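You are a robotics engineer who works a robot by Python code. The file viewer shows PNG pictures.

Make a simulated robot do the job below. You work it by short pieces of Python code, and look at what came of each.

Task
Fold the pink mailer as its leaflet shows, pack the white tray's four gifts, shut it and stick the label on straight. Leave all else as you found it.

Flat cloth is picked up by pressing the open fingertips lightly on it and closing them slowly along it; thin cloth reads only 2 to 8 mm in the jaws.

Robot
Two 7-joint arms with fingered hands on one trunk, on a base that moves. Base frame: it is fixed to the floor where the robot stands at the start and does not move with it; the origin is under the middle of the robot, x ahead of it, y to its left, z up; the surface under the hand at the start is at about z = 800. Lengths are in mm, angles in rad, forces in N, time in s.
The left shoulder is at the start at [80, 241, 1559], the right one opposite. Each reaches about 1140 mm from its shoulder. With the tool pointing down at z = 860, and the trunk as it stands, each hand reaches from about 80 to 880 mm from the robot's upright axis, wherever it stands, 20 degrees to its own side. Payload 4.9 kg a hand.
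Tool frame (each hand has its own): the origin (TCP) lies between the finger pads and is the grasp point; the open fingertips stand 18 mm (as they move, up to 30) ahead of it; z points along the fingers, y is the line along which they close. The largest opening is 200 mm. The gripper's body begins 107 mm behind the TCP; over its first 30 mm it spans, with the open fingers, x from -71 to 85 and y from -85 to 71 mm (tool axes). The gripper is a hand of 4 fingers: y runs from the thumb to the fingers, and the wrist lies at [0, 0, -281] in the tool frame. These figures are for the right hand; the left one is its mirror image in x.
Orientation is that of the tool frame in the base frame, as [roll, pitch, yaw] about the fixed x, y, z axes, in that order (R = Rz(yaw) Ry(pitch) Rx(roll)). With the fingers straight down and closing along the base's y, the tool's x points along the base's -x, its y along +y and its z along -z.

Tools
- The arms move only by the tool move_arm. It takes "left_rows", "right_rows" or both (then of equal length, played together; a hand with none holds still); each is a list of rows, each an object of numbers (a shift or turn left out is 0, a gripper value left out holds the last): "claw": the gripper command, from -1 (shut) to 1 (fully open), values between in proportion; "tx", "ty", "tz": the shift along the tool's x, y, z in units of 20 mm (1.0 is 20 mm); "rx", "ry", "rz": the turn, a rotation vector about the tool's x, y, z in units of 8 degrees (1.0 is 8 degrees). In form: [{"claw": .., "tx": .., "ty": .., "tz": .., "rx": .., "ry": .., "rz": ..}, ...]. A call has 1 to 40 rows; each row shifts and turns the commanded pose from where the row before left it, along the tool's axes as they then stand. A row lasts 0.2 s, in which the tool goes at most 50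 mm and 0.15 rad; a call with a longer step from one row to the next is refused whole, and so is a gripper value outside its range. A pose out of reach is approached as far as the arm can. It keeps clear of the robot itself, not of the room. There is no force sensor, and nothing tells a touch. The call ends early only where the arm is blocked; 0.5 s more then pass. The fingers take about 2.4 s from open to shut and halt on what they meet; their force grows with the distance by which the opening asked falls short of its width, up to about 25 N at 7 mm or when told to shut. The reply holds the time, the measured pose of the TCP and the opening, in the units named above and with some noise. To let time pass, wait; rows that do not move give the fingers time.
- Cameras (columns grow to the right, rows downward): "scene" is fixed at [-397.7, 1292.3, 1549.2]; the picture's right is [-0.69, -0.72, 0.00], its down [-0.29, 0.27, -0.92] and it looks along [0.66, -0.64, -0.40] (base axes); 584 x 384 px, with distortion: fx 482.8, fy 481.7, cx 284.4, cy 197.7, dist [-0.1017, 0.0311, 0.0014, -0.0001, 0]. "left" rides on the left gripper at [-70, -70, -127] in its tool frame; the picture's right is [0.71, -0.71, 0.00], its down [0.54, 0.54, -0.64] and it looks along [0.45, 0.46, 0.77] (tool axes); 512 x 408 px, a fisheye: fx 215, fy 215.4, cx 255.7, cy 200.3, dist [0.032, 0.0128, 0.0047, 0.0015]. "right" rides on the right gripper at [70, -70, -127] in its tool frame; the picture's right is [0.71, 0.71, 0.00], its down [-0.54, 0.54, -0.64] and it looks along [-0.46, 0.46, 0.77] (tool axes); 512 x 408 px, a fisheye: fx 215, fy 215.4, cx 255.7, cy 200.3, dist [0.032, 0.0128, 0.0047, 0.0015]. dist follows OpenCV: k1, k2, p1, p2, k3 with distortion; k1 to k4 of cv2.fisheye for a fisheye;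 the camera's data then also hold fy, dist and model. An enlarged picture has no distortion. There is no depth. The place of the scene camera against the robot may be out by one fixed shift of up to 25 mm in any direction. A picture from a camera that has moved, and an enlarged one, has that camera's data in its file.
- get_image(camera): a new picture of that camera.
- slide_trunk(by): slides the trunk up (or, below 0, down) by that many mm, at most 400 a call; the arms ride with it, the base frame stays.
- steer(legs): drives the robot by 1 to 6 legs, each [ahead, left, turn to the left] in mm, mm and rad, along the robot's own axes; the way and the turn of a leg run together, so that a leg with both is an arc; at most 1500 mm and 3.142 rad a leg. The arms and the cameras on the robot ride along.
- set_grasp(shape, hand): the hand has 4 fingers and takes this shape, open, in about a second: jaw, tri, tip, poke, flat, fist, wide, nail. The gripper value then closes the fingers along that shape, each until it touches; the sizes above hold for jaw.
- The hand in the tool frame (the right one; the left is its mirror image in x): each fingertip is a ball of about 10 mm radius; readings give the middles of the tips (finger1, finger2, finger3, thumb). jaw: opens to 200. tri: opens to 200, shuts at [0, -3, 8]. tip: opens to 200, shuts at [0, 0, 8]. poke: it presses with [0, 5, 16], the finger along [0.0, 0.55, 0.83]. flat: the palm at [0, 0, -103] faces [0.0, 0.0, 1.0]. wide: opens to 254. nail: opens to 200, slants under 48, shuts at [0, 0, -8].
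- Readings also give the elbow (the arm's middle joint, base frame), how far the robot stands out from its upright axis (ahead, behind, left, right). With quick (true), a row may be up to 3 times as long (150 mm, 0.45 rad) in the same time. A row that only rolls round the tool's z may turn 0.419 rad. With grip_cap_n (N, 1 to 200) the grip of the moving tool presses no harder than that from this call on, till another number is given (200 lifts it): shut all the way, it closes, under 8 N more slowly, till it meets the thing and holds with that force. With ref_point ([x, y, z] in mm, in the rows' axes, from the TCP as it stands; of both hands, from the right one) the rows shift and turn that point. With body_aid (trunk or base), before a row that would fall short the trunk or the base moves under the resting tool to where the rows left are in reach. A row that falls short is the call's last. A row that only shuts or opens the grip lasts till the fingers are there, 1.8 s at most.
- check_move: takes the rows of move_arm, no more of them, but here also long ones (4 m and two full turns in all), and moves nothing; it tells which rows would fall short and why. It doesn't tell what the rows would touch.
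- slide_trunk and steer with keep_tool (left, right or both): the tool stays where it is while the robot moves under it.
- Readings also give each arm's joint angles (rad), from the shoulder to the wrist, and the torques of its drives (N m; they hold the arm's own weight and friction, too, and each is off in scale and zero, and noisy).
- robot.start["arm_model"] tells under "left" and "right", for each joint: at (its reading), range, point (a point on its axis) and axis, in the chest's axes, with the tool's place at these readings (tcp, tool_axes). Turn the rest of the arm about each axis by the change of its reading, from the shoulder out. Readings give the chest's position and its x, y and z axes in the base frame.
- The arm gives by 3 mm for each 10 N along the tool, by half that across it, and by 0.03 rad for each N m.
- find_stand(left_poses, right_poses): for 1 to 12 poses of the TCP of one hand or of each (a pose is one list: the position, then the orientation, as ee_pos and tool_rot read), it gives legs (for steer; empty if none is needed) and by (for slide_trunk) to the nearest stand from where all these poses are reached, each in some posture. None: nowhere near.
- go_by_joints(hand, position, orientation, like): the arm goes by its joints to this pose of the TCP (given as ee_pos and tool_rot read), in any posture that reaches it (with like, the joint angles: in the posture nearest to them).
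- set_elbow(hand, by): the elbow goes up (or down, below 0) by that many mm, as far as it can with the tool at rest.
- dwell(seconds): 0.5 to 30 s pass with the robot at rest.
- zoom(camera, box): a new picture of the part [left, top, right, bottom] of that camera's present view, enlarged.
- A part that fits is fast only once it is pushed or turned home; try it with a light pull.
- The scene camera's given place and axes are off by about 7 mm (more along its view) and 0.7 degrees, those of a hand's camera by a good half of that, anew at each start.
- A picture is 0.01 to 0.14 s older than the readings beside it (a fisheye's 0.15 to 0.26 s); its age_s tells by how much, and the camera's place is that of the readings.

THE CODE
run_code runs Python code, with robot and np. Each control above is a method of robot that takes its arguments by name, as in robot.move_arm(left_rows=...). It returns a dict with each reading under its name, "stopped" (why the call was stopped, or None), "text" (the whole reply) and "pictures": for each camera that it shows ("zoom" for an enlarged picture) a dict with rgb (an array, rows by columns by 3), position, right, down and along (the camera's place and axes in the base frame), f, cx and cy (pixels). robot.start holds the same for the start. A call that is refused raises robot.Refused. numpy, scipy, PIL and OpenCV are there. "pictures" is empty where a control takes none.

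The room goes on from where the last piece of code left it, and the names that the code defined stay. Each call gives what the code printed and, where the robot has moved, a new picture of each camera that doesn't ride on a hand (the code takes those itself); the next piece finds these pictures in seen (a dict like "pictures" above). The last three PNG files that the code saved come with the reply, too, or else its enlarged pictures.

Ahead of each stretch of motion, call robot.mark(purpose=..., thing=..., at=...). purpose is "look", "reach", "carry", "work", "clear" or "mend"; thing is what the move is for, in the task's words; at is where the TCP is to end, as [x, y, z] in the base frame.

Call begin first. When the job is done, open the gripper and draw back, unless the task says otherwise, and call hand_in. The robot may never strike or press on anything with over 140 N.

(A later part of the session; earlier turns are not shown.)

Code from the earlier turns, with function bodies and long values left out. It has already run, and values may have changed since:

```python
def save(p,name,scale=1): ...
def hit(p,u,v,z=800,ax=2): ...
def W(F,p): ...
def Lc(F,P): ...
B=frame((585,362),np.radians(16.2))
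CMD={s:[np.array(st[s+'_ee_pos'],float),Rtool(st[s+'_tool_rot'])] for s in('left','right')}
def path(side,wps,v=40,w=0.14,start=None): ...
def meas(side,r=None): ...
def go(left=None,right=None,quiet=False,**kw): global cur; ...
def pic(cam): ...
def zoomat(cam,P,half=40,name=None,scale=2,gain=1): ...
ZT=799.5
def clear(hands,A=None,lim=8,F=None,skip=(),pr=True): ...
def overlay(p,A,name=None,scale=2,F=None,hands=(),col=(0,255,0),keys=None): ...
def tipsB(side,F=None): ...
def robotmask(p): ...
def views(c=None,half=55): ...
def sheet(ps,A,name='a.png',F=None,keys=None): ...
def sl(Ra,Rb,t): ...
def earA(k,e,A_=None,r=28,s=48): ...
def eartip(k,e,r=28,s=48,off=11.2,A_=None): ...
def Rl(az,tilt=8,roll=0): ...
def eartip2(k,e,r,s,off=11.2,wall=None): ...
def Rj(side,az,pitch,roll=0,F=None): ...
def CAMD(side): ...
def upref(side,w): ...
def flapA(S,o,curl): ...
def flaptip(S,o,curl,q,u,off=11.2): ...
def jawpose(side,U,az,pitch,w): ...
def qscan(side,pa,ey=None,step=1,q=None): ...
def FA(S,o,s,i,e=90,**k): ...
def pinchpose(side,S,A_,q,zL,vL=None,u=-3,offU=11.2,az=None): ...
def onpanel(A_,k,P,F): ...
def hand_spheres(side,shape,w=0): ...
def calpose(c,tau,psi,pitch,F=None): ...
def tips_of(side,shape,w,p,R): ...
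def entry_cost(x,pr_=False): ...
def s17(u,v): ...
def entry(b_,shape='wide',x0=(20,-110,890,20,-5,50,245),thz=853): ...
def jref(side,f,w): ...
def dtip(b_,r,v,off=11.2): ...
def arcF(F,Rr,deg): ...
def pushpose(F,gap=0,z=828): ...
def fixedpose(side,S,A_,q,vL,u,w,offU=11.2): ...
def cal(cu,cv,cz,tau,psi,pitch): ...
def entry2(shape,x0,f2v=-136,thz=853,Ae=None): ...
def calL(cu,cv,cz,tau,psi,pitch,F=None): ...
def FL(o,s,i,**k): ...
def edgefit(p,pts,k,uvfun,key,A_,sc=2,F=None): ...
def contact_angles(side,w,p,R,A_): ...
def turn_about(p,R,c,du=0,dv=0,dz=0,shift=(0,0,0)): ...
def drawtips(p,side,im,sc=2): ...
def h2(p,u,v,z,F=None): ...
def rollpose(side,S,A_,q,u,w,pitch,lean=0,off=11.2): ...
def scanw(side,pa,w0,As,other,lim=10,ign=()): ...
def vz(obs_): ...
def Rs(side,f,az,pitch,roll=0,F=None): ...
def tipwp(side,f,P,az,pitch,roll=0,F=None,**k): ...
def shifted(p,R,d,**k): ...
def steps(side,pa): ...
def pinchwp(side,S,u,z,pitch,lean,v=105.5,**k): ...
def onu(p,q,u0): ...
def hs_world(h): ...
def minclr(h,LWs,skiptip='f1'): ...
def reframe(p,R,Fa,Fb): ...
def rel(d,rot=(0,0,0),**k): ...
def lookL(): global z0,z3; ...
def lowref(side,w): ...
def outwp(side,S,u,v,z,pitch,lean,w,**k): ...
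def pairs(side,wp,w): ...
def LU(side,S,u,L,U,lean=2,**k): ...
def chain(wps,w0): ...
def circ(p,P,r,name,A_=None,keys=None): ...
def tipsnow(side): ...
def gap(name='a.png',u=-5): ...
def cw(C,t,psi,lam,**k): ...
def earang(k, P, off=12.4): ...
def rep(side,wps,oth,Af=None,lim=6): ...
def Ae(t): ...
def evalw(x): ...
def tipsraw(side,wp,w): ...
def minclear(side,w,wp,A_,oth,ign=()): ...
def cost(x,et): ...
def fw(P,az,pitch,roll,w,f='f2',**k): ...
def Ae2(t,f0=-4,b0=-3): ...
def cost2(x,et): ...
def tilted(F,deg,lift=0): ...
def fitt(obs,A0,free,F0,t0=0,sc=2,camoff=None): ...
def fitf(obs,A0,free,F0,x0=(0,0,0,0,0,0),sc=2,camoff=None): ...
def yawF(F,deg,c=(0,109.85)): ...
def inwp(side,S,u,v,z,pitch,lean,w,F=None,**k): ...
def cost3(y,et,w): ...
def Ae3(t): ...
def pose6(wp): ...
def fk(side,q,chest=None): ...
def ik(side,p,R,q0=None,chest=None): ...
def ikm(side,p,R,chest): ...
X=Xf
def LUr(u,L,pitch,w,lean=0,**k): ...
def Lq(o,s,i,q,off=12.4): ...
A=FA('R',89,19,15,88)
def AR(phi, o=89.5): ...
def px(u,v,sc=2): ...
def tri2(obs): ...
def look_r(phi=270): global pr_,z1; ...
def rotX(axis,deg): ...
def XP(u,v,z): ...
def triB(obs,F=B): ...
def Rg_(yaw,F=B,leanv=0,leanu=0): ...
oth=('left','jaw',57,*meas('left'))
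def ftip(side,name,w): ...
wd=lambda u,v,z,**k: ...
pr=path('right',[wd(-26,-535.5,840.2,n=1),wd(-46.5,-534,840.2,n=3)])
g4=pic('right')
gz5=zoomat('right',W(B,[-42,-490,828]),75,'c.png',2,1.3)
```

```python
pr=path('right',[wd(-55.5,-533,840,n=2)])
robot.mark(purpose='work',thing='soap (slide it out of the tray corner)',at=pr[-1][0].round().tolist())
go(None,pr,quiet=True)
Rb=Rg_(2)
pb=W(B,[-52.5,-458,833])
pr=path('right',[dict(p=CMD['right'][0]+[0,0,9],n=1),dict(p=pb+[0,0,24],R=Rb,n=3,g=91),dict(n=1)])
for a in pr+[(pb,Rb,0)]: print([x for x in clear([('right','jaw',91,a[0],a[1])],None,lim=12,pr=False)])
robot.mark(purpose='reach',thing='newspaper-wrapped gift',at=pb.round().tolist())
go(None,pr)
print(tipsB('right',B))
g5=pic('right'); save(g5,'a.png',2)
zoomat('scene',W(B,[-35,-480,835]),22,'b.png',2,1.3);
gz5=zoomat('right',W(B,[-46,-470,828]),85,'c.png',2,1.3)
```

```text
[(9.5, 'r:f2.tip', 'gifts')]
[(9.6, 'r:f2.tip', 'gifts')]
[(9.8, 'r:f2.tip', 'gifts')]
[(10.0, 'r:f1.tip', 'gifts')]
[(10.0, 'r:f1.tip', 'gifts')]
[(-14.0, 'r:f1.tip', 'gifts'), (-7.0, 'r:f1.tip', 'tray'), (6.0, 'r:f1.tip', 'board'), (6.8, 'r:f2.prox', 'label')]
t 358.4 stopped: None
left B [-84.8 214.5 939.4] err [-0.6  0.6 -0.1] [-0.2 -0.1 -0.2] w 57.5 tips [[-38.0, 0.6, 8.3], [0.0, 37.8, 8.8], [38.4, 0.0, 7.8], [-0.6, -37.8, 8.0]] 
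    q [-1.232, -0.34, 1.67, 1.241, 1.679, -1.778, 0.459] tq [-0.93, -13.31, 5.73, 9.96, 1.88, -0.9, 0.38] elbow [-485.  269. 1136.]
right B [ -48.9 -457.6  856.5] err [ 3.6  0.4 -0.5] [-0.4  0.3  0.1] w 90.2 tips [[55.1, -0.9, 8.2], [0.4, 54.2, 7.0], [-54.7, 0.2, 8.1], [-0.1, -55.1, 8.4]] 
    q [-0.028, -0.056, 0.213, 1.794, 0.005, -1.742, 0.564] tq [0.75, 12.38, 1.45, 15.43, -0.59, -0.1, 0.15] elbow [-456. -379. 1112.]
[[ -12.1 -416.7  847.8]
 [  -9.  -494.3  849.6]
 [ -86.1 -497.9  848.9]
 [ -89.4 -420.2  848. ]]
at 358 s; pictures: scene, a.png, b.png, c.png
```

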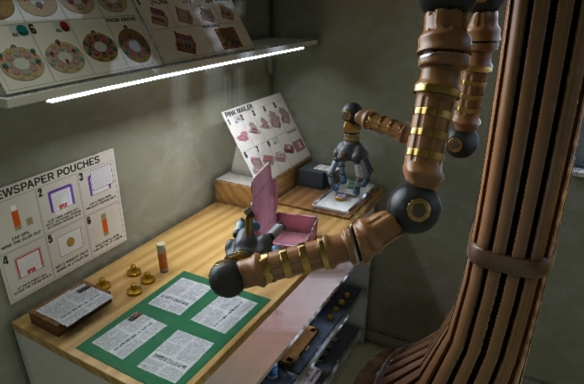

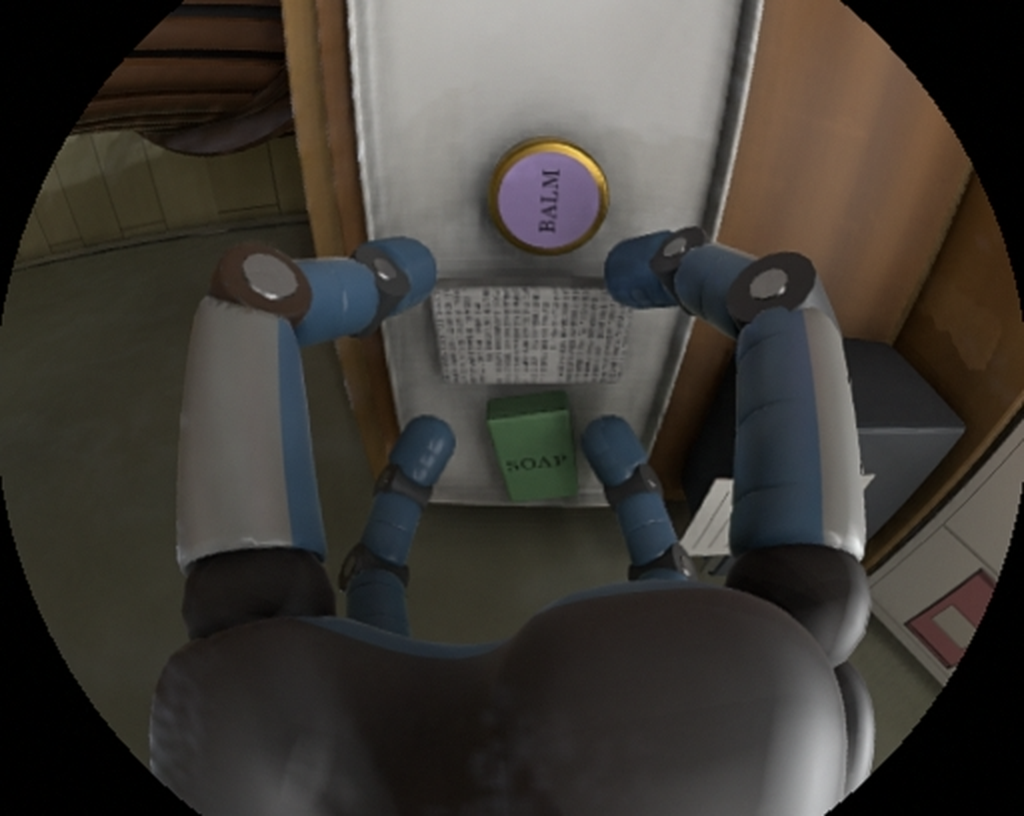

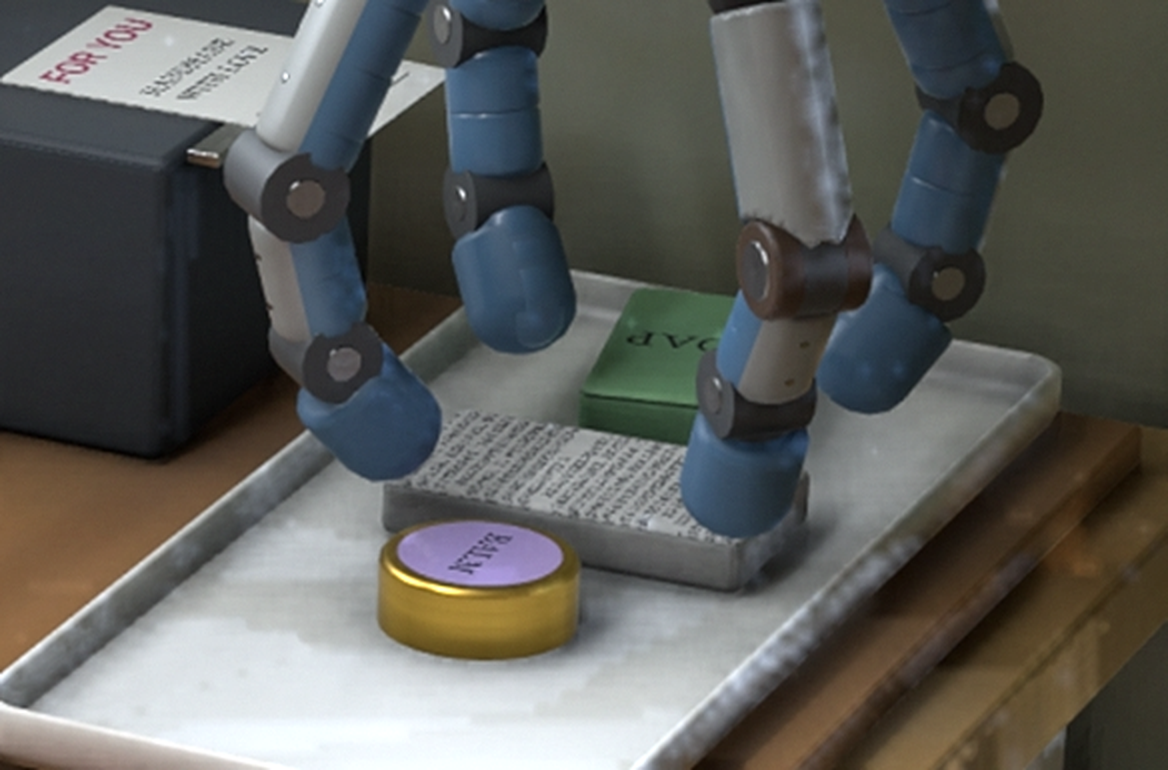

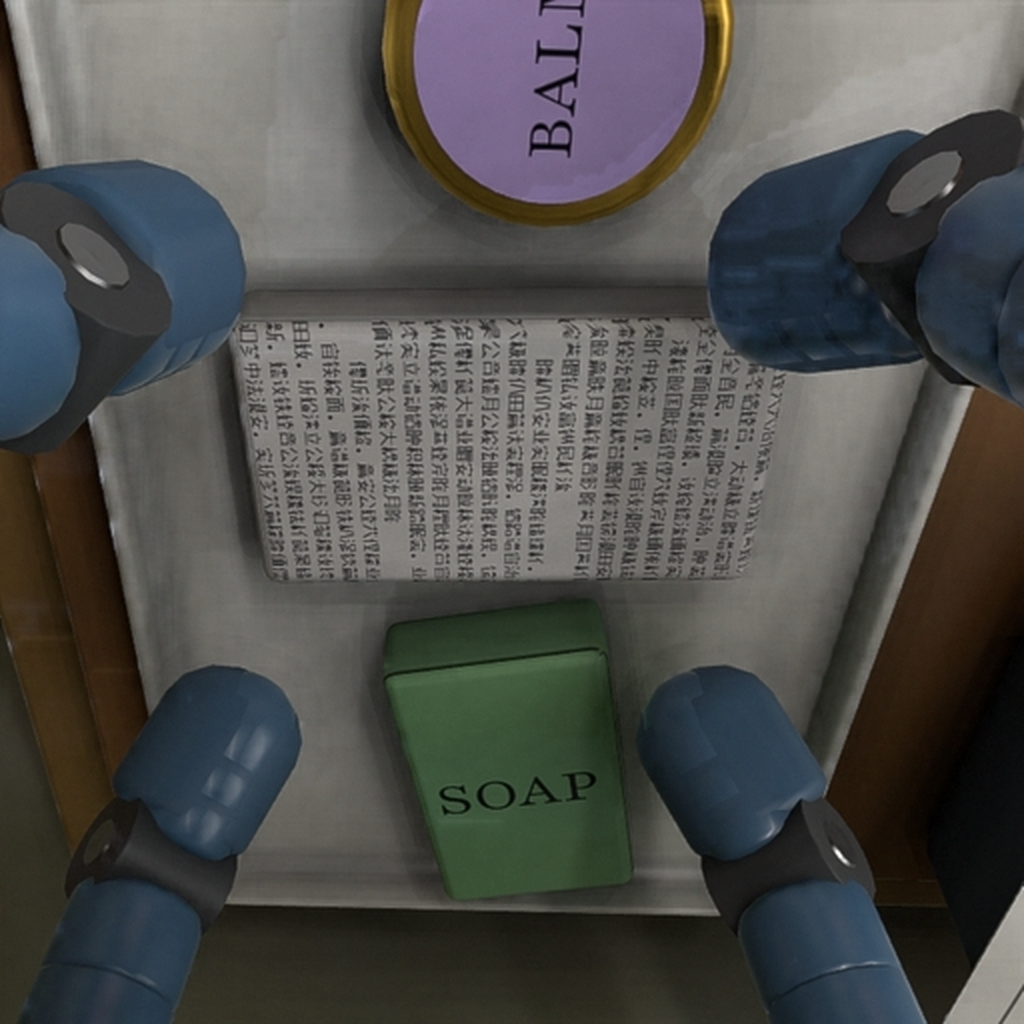

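```python
print('block',[Lc(B,hit(gz5,*px(*q),826)).round(1) for q in [(230,321),(700,316),(752,578),(268,581)]])
print('soap',[Lc(B,hit(gz5,*px(*q),829.5)).round(1) for q in [(385,675),(607,650),(633,882),(453,899)]])
print('label',[Lc(B,hit(g5,*px(*q),881.5)).round(1) for q in [(716,479),(683,545)]],'balm',Lc(B,hit(g5,*px(549,199),830)).round(1))
print(Lc(B,meas('right')[0]))
```

```text
block [array([ -88.2, -434.8,  826. ]), array([ -19.6, -431.1,  826. ]), array([  -1.9, -479. ,  826. ]), array([ -85.8, -483.3,  826. ])]
soap [array([ -65.2, -501.5,  829.5]), array([ -25.5, -493.6,  829.5]), array([ -11.3, -560.7,  829.5]), array([ -50.1, -568.7,  829.5])]
label [array([  28. , -481.9,  881.5]), array([  31.3, -532.6,  881.5])] balm [ -44.4 -395.3  830. ]
[ -48.91516971 -457.62365124  856.5       ]
at 358 s; pictures: none, as the robot has not moved
```

```python
pb=W(B,[-53.3,-458,832.8])
pr=path('right',[dict(p=pb,R=Rb,n=3)])
robot.mark(purpose='reach',thing='newspaper-wrapped gift',at=pb.round().tolist())
go(None,pr)
print(tipsB('right',B))
zoomat('scene',W(B,[-25,-480,845]),22,'b.png',2,1.3);
gz5=zoomat('right',W(B,[-46,-470,828]),95,'c.png',2,1.3)
```

```text
t 359.4 stopped: None
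left B [-84.8 214.5 939.4] err [-0.6  0.6 -0.1] [-0.2 -0.1 -0.2] w 57.5 tips [[-38.0, 0.6, 8.3], [0.0, 37.8, 8.8], [38.4, 0.0, 7.8], [-0.6, -37.8, 8.0]] 
    q [-1.232, -0.34, 1.67, 1.241, 1.679, -1.778, 0.459] tq [-1.23, -14.5, 6.33, 10.29, 1.94, -0.89, 0.43] elbow [-485.  269. 1136.]
right B [ -50.  -457.5  832.2] err [ 3.3  0.5 -0.6] [-0.3  0.1  0.2] w 90.3 tips [[55.1, -0.9, 8.2], [0.4, 54.2, 7.0], [-54.7, 0.2, 8.1], [-0.1, -55.1, 8.4]] 
    q [-0.026, -0.063, 0.213, 1.745, 0.009, -1.684, 0.562] tq [0.78, 12.48, 1.11, 14.27, -0.66, -0.2, 0.2] elbow [-462. -378. 1110.]
[[ -13.2 -416.5  823.7]
 [ -10.  -494.1  825.3]
 [ -87.1 -497.8  824.4]
 [ -90.5 -420.2  823.7]]
at 359 s; pictures: scene, b.png, c.png
```

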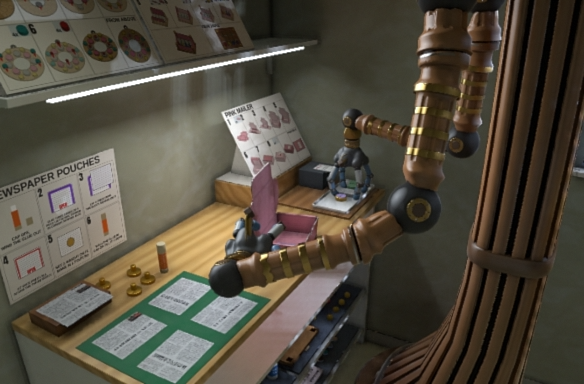

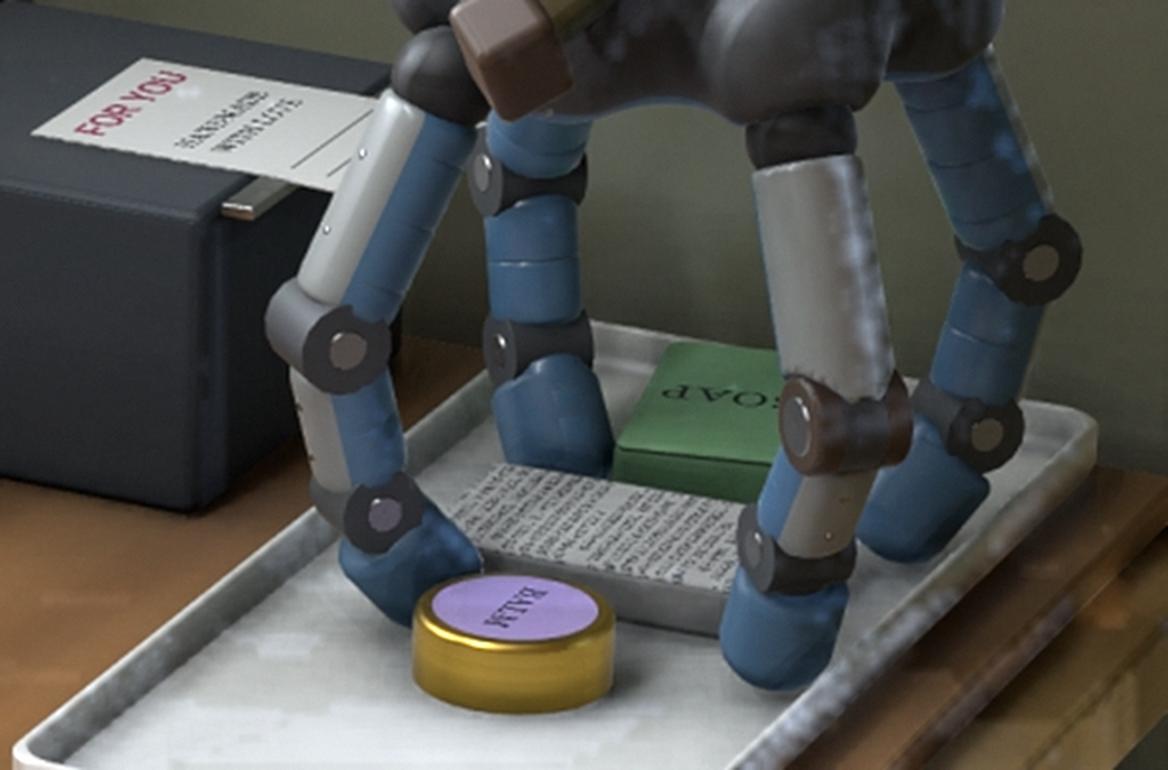

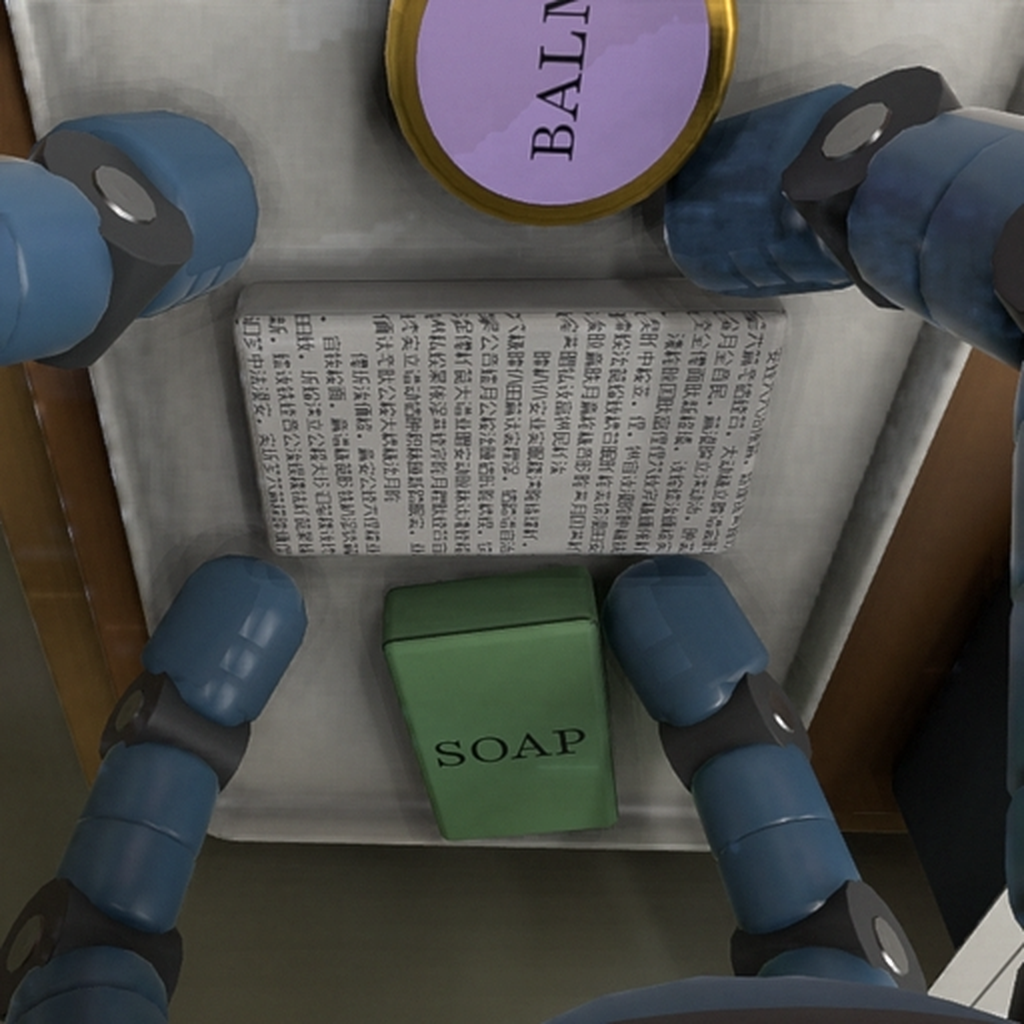

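```python
pb=W(B,[-50,-458,832.6])
pr=path('right',[dict(p=pb,R=Rb,n=1),dict(n=4,g=0)])
robot.mark(purpose='reach',thing='newspaper-wrapped gift (grip)',at=pb.round().tolist())
go(None,pr,grip_cap_n=10)
print(tipsB('right',B))
zoomat('scene',W(B,[-25,-480,845]),22,'b.png',2,1.3);
gz5=zoomat('right',W(B,[-46,-470,828]),95,'c.png',2,1.3)
```

```text
t 361.4 stopped: None
left B [-84.7 214.5 939.4] err [-0.5  0.6 -0.1] [-0.2 -0.1 -0.2] w 57.5 tips [[-38.0, 0.6, 8.3], [0.0, 37.8, 8.8], [38.4, 0.0, 7.8], [-0.6, -37.8, 8.0]] 
    q [-1.232, -0.34, 1.67, 1.241, 1.679, -1.778, 0.459] tq [-1.05, -13.5, 6.2, 10.2, 1.83, -0.91, 0.36] elbow [-485.  269. 1136.]
right B [ -48.2 -458.7  832.6] err [ 1.8 -0.7  0. ] [-0.4  0.2  0.1] w 72.1 tips [[41.9, -3.2, 6.1], [-2.1, 40.0, 6.2], [-43.9, 2.7, 6.5], [-0.5, -42.9, 7.3]] 
    q [-0.026, -0.056, 0.213, 1.737, 0.007, -1.682, 0.562] tq [0.33, 13.48, 1.49, 15.21, -0.64, -0.24, 0.21] elbow [-459. -380. 1110.]
[[ -22.  -425.9  826.2]
 [ -20.4 -487.5  826.5]
 [ -76.1 -492.7  826.5]
 [ -80.  -429.9  825.2]]
at 361 s; pictures: scene, b.png, c.png
```

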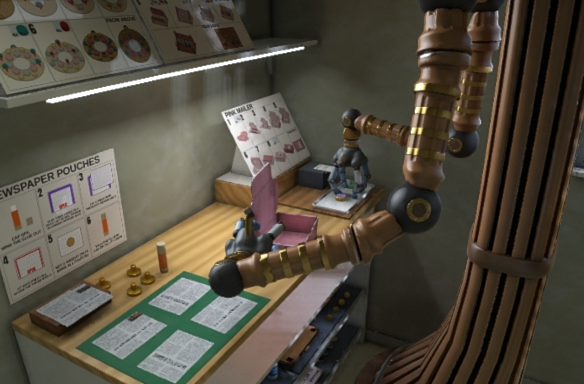

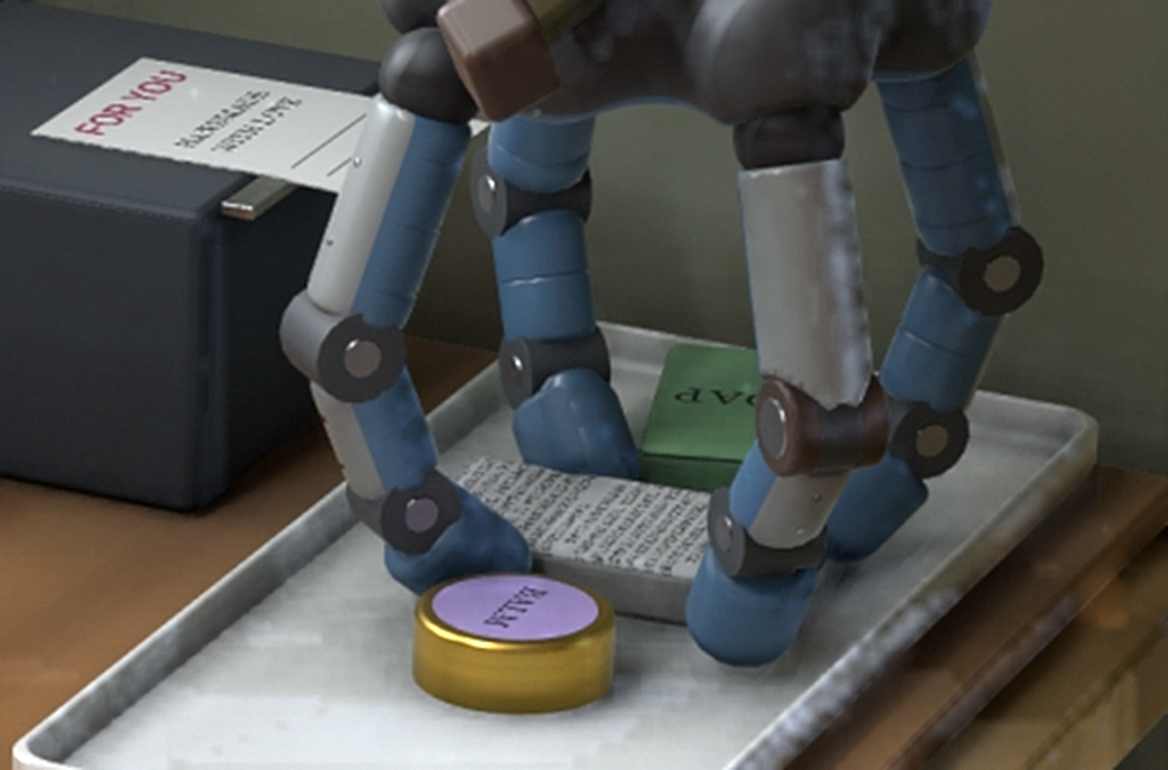

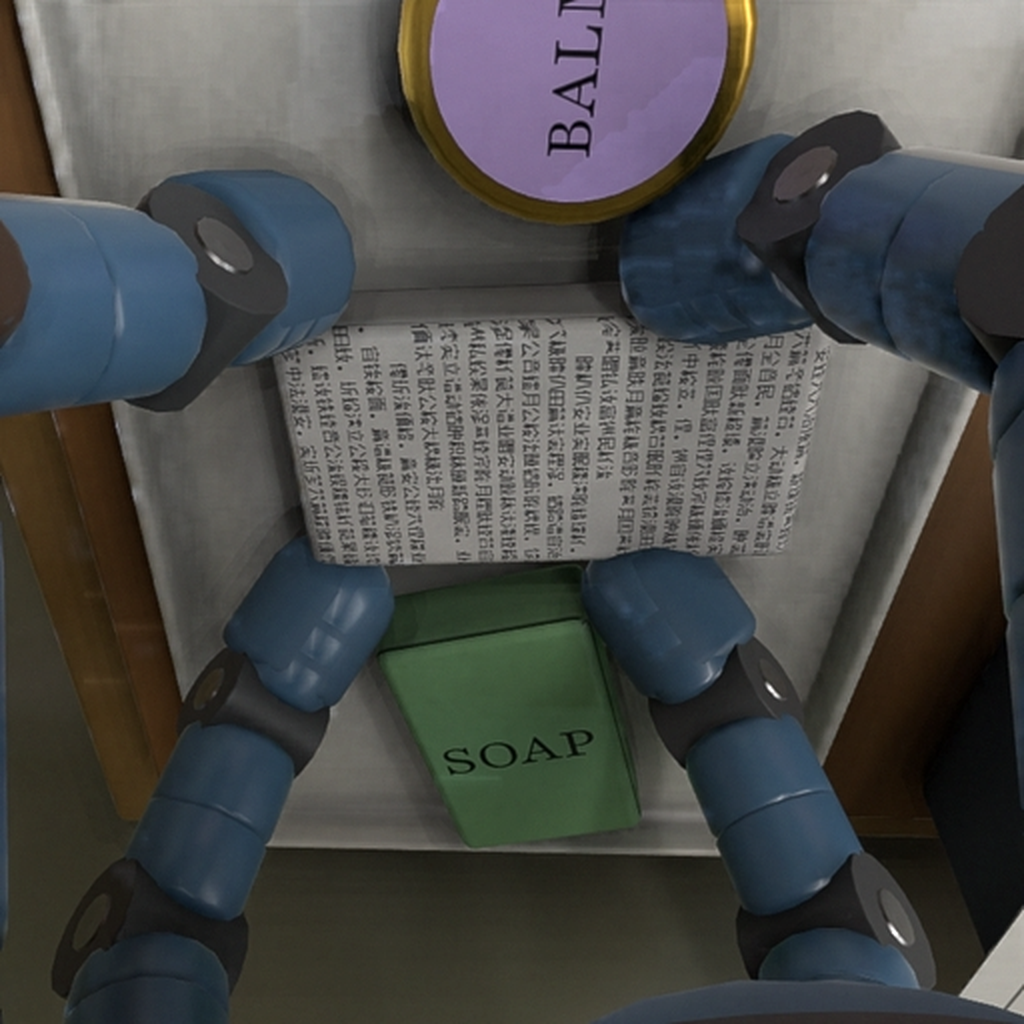

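```python
pr=path('right',[dict(p=pb+B['R']@[-1,2,14],n=2),dict(p=pb+B['R']@[-4,6,40],n=1)])
robot.mark(purpose='carry',thing='newspaper-wrapped gift into the mailer',at=XP(0,-29,22).round().tolist())
go(None,pr)
g6=pic('right'); save(g6,'a.png',2)
gs6=zoomat('scene',W(B,[-35,-480,845]),22,'b.png',2,1.3);
```

```text
t 363.1 stopped: None
left B [-84.8 214.5 939.4] err [-0.6  0.6 -0.1] [-0.2 -0.1 -0.2] w 57.5 tips [[-38.0, 0.6, 8.3], [0.0, 37.8, 8.8], [38.4, 0.0, 7.8], [-0.6, -37.8, 8.0]] 
    q [-1.232, -0.34, 1.67, 1.241, 1.679, -1.778, 0.459] tq [-1.78, -13.42, 6.2, 10.34, 1.96, -0.86, 0.42] elbow [-485.  269. 1136.]
right B [ -53.2 -452.6  875.2] err [ 0.8 -0.6  2.6] [-0.4  0.2  0.1] w 72.1 tips [[41.8, -2.5, 5.6], [-2.1, 40.0, 6.2], [-44.3, 1.9, 6.9], [-0.5, -42.9, 7.3]] 
    q [-0.028, -0.061, 0.206, 1.843, 0.007, -1.782, 0.572] tq [0.93, 13.36, 1.46, 15.25, -0.62, -0.21, 0.19] elbow [-460. -380. 1109.]
at 363 s; pictures: scene, a.png, b.png
```

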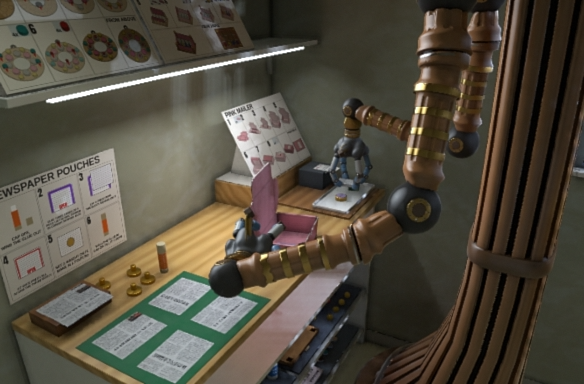

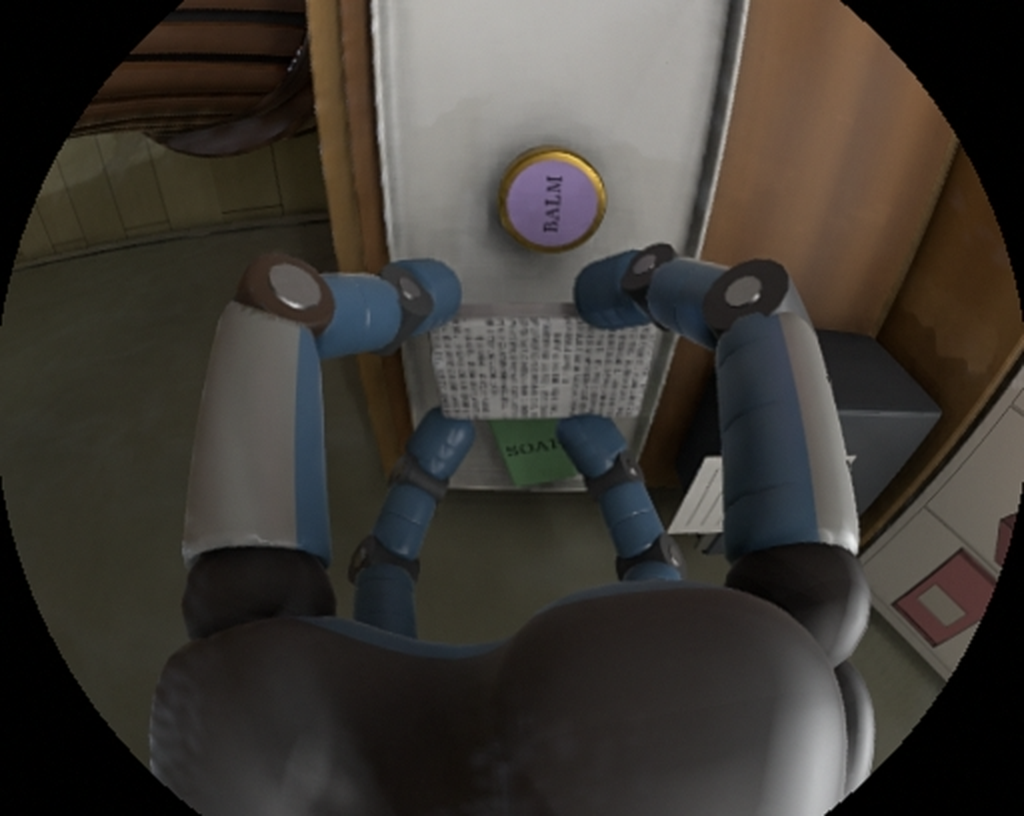

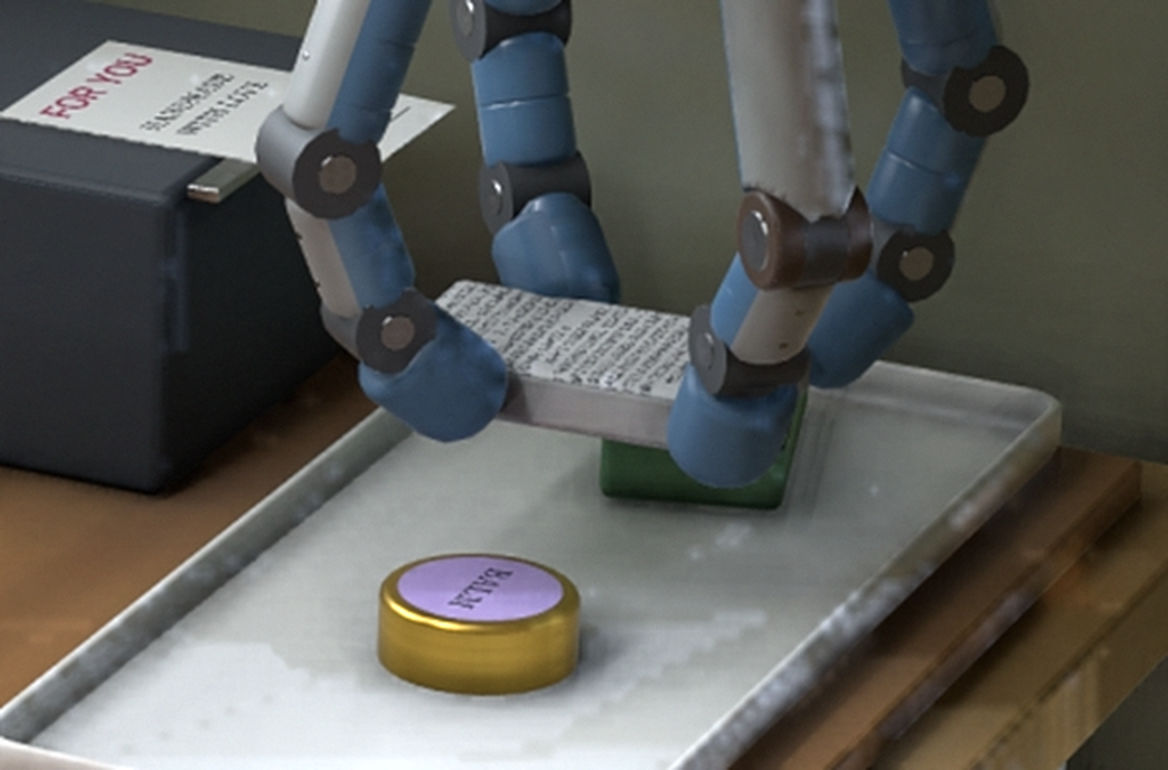

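```python
Rp=Rg_(0,X,leanu=-1)
pr=path('right',[dict(p=W(B,[-50,-420,900]),R=Rg_(3),n=1),dict(p=XP(-25,-140,120),R=Rg_(11),n=6),dict(p=XP(-3,-45,105),R=Rp,n=3),dict(p=XP(0.3,-27,85),n=1),dict(p=XP(0.3,-27,42),n=2),dict(p=XP(0.3,-27,22.3),n=2)])
print(steps('right',pr))
scanw('right',pr,74,A,oth,lim=8)
print(clear([('right','jaw',82,*pr[-1][:2])],A,lim=6,F=X,pr=False))
go(None,pr)
print(tipsB('right')-[0,0,ZT])
pr_=pic('right'); overlay(pr_,A,'a.png',F=X,keys=['sR','iR','f','b','base','sL','iL'])
zoomat('left',XP(0,-10,30),60,'b.png',2,1.4);
```

```text
[(42, np.float64(1.0)), (47, np.float64(1.3)), (47, np.float64(1.3)), (47, np.float64(1.3)), (47, np.float64(1.3)), (47, np.float64(1.3)), (47, np.float64(1.3)), (33, np.float64(1.6)), (33, np.float64(1.6)), (33, np.float64(1.6)), (27, np.float64(0.0)), (22, np.float64(0.0)), (22, np.float64(0.0)), (10, np.float64(0.0)), (10, np.float64(0.0))]
0 74 []
1 74 []
2 74 []
3 74 []
4 74 []
5 74 []
6 74 []
7 74 []
8 74 []
9 74 []
10 74 [(5.1, 'r:f1.prox', 'lid'), (5.1, 'r:palm', 't')]
11 74 [(3.9, 'r:palm', 'lid'), (4.0, 'r:palm', 't')]
12 74 [(2.8, 'r:palm', 'lid'), (7.7, 'r:f2.prox', 'dR')]
13 74 [(2.3, 'r:palm', 'lid'), (4.9, 'r:f3.mid', 'f'), (6.9, 'r:f2.mid', 'b'), (7.3, 'r:f2.prox', 'dR')]
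14 74 [(0.7, 'r:th.prox', 'f'), (1.4, 'r:f3.tip', 'base'), (1.8, 'r:palm', 'lid'), (2.9, 'r:f1.prox', 'b'), (3.7, 'r:f3.tip', 'table'), (5.4, 'r:f3.prox', 'iR')]
[(-0.4, 'r:th.prox', 'f'), (0.3, 'r:f2.prox', 'lid'), (1.4, 'r:f3.tip', 'base'), (2.0, 'r:f2.prox', 'b'), (3.7, 'r:f3.tip', 'table'), (4.1, 'r:f3.prox', 'iR'), (4.1, 'r:f3.prox', 'sR'), (4.8, 'r:f2.prox', 'dR')]
t 366.5 stopped: None
left B [-85.1 214.2 939.5] err [-0.9  0.3  0. ] [-0.2 -0.1 -0.2] w 57.5 tips [[-38.0, 0.6, 8.3], [0.0, 37.8, 8.8], [38.4, 0.0, 7.8], [-0.6, -37.8, 8.0]] 
    q [-1.227, -0.339, 1.667, 1.244, 1.676, -1.778, 0.459] tq [-1.34, -13.76, 5.79, 9.82, 1.92, -0.88, 0.36] elbow [-484.  266. 1137.]
right B [-26.6 -21.4 822. ] err [1.1 0.2 0.2] [-0.2  0.3  0.2] w 71.1 tips [[42.6, -0.8, 5.7], [-2.1, 40.0, 6.2], [-43.7, 2.4, 6.7], [-0.5, -42.9, 7.3]] 
    q [-0.496, 0.25, -0.223, 1.353, 0.047, -1.581, 1.218] tq [0.84, 20.28, 1.92, 12.72, -0.52, 0.5, 0.18] elbow [-348. -292. 1137.]
[[ 30.9   3.7  17. ]
 [ 28.4 -56.8  16.7]
 [-27.6 -59.8  15.6]
 [-29.3   2.7  14.8]]
at 367 s; pictures: scene, a.png, b.png
```

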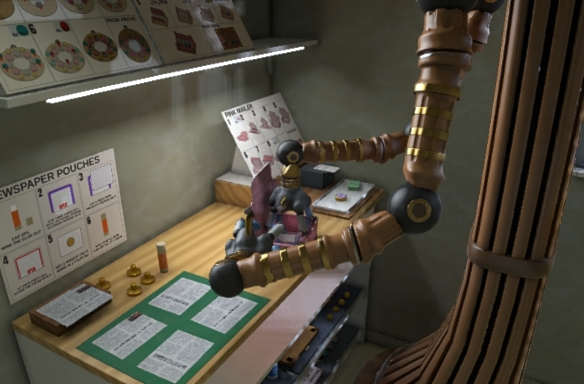

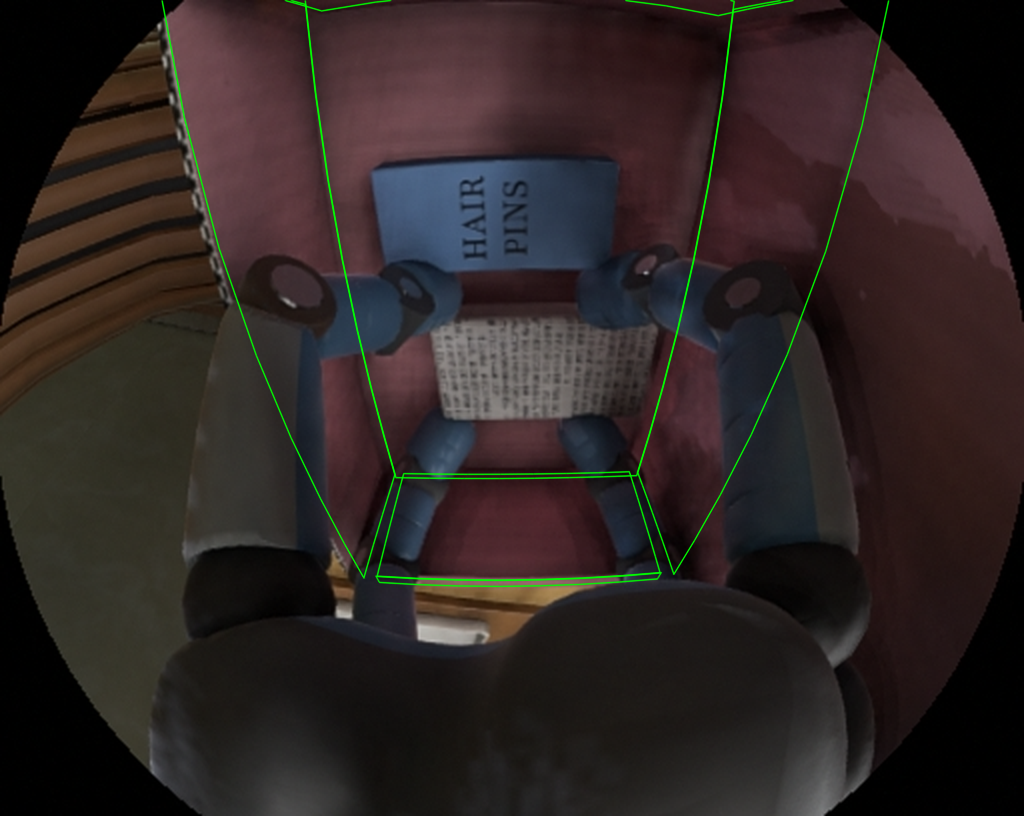

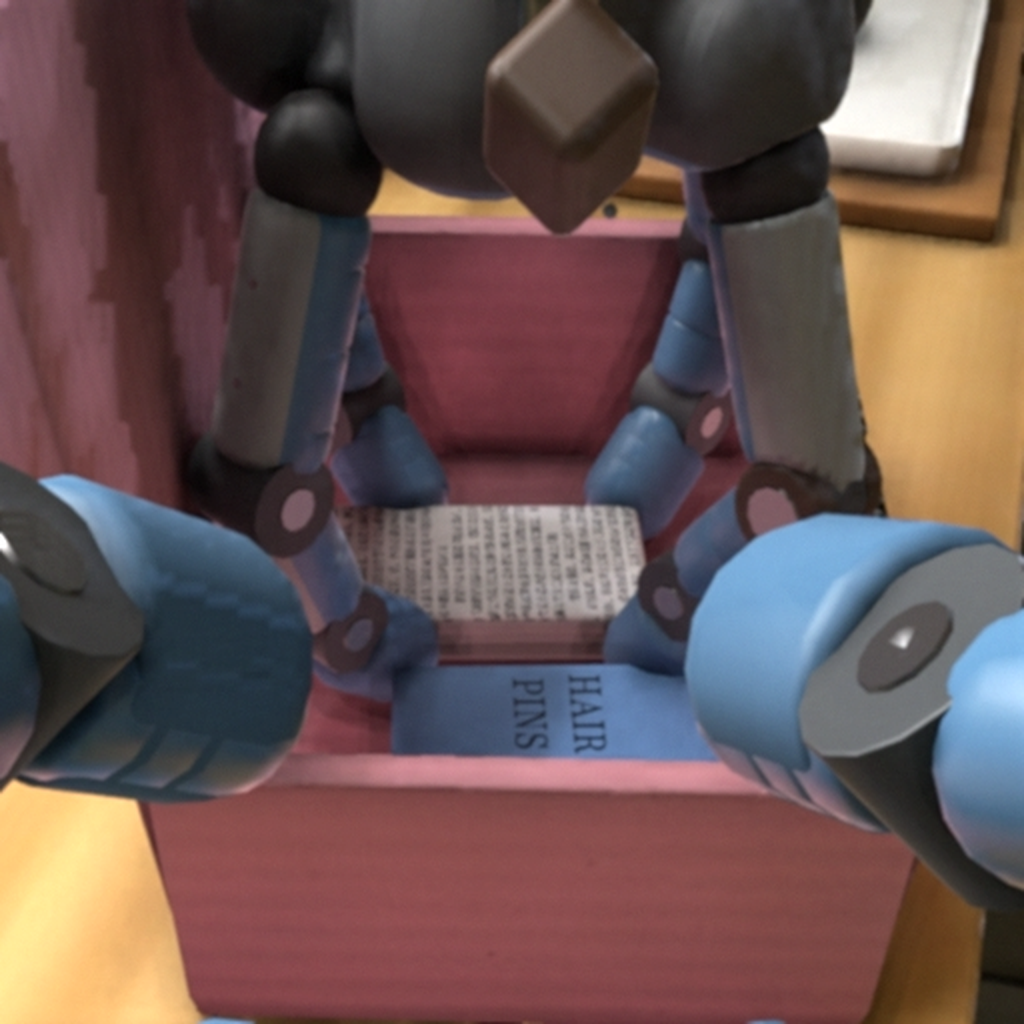

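```python
pr=path('right',[dict(p=XP(0.5,-27.5,24.5),R=Rp,n=1,g=80),dict(n=2),dict(p=XP(0.3,-27.5,50),n=1),dict(p=XP(-3,-32,95),n=1)])
robot.mark(purpose='clear',thing='newspaper-wrapped gift',at=pr[-1][0].round().tolist())
pr2=path('right',[dict(p=XP(-28,-160,118),R=Rg_(12),n=3),dict(p=W(B,[-42,-420,910]),R=Rg_(10,leanv=2),n=6,g=82),dict(p=W(B,[-41,-514,860]),R=Rg_(10,leanv=2),n=3)],start=pr[-1][:2])
print(steps('right',pr+pr2))
scanw('right',pr2,80,A,oth,lim=15)
go(None,pr,quiet=True)
robot.mark(purpose='reach',thing='soap',at=pr2[-1][0].round().tolist())
go(None,pr2)
print(tipsB('right',B))
g3=pic('right'); save(g3,'a.png',2)
gz4=zoomat('right',W(B,[-40,-535,828]),70,'b.png',2,1.4)
zoomat('left',XP(0,0,20),50,'c.png',2,1.4);
```

```text
[(2, np.float64(0.0)), (0, np.float64(0.0)), (0, np.float64(0.0)), (26, np.float64(0.0)), (45, np.float64(0.0)), (44, np.float64(1.3)), (44, np.float64(1.3)), (44, np.float64(1.3)), (44, np.float64(0.5)), (44, np.float64(0.5)), (44, np.float64(0.5)), (44, np.float64(0.5)), (44, np.float64(0.5)), (44, np.float64(0.5)), (35, np.float64(0.0)), (35, np.float64(0.0)), (35, np.float64(0.0))]
0 80 [(14.9, 'r:f1.prox', 'lid')]
1 80 []
2 80 []
3 82 []
4 82 []
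5 82 []
6 82 []
7 82 []
8 82 []
9 82 []
10 82 [(8.0, 'r:f2.mid', 'label')]
11 82 [(2.5, 'r:f2.mid', 'label'), (11.5, 'r:f1.tip', 'gifts'), (13.5, 'r:f3.prox', 'sidewall')]
t 371.0 stopped: None
left B [-84.8 214.4 939.4] err [-0.5  0.5 -0.1] [-0.2 -0.1 -0.2] w 57.5 tips [[-38.0, 0.6, 8.3], [0.0, 37.8, 8.8], [38.4, 0.0, 7.8], [-0.6, -37.8, 8.0]] 
    q [-1.23, -0.34, 1.67, 1.241, 1.677, -1.778, 0.459] tq [-1.47, -13.62, 6.38, 9.81, 1.85, -0.94, 0.38] elbow [-484.  270. 1139.]
right B [ -41.8 -514.7  859.6] err [-0.8 -0.7 -0.4] [0.2 0.2 0.3] w 81.1 tips [[50.6, 0.4, 8.9], [0.1, 50.3, 7.8], [-51.0, -0.5, 8.4], [0.5, -49.9, 7.6]] 
    q [0.063, -0.009, 0.234, 1.754, -0.03, -1.737, 0.302] tq [0.49, 13.63, 1.16, 15.06, -0.73, -0.25, 0.2] elbow [-438. -384. 1112.]
[[ -12.7 -473.6  849.3]
 [  -0.4 -543.5  852.6]
 [ -71.2 -556.6  852.6]
 [ -82.5 -486.1  851.2]]
at 371 s; pictures: scene, a.png, b.png, c.png
```

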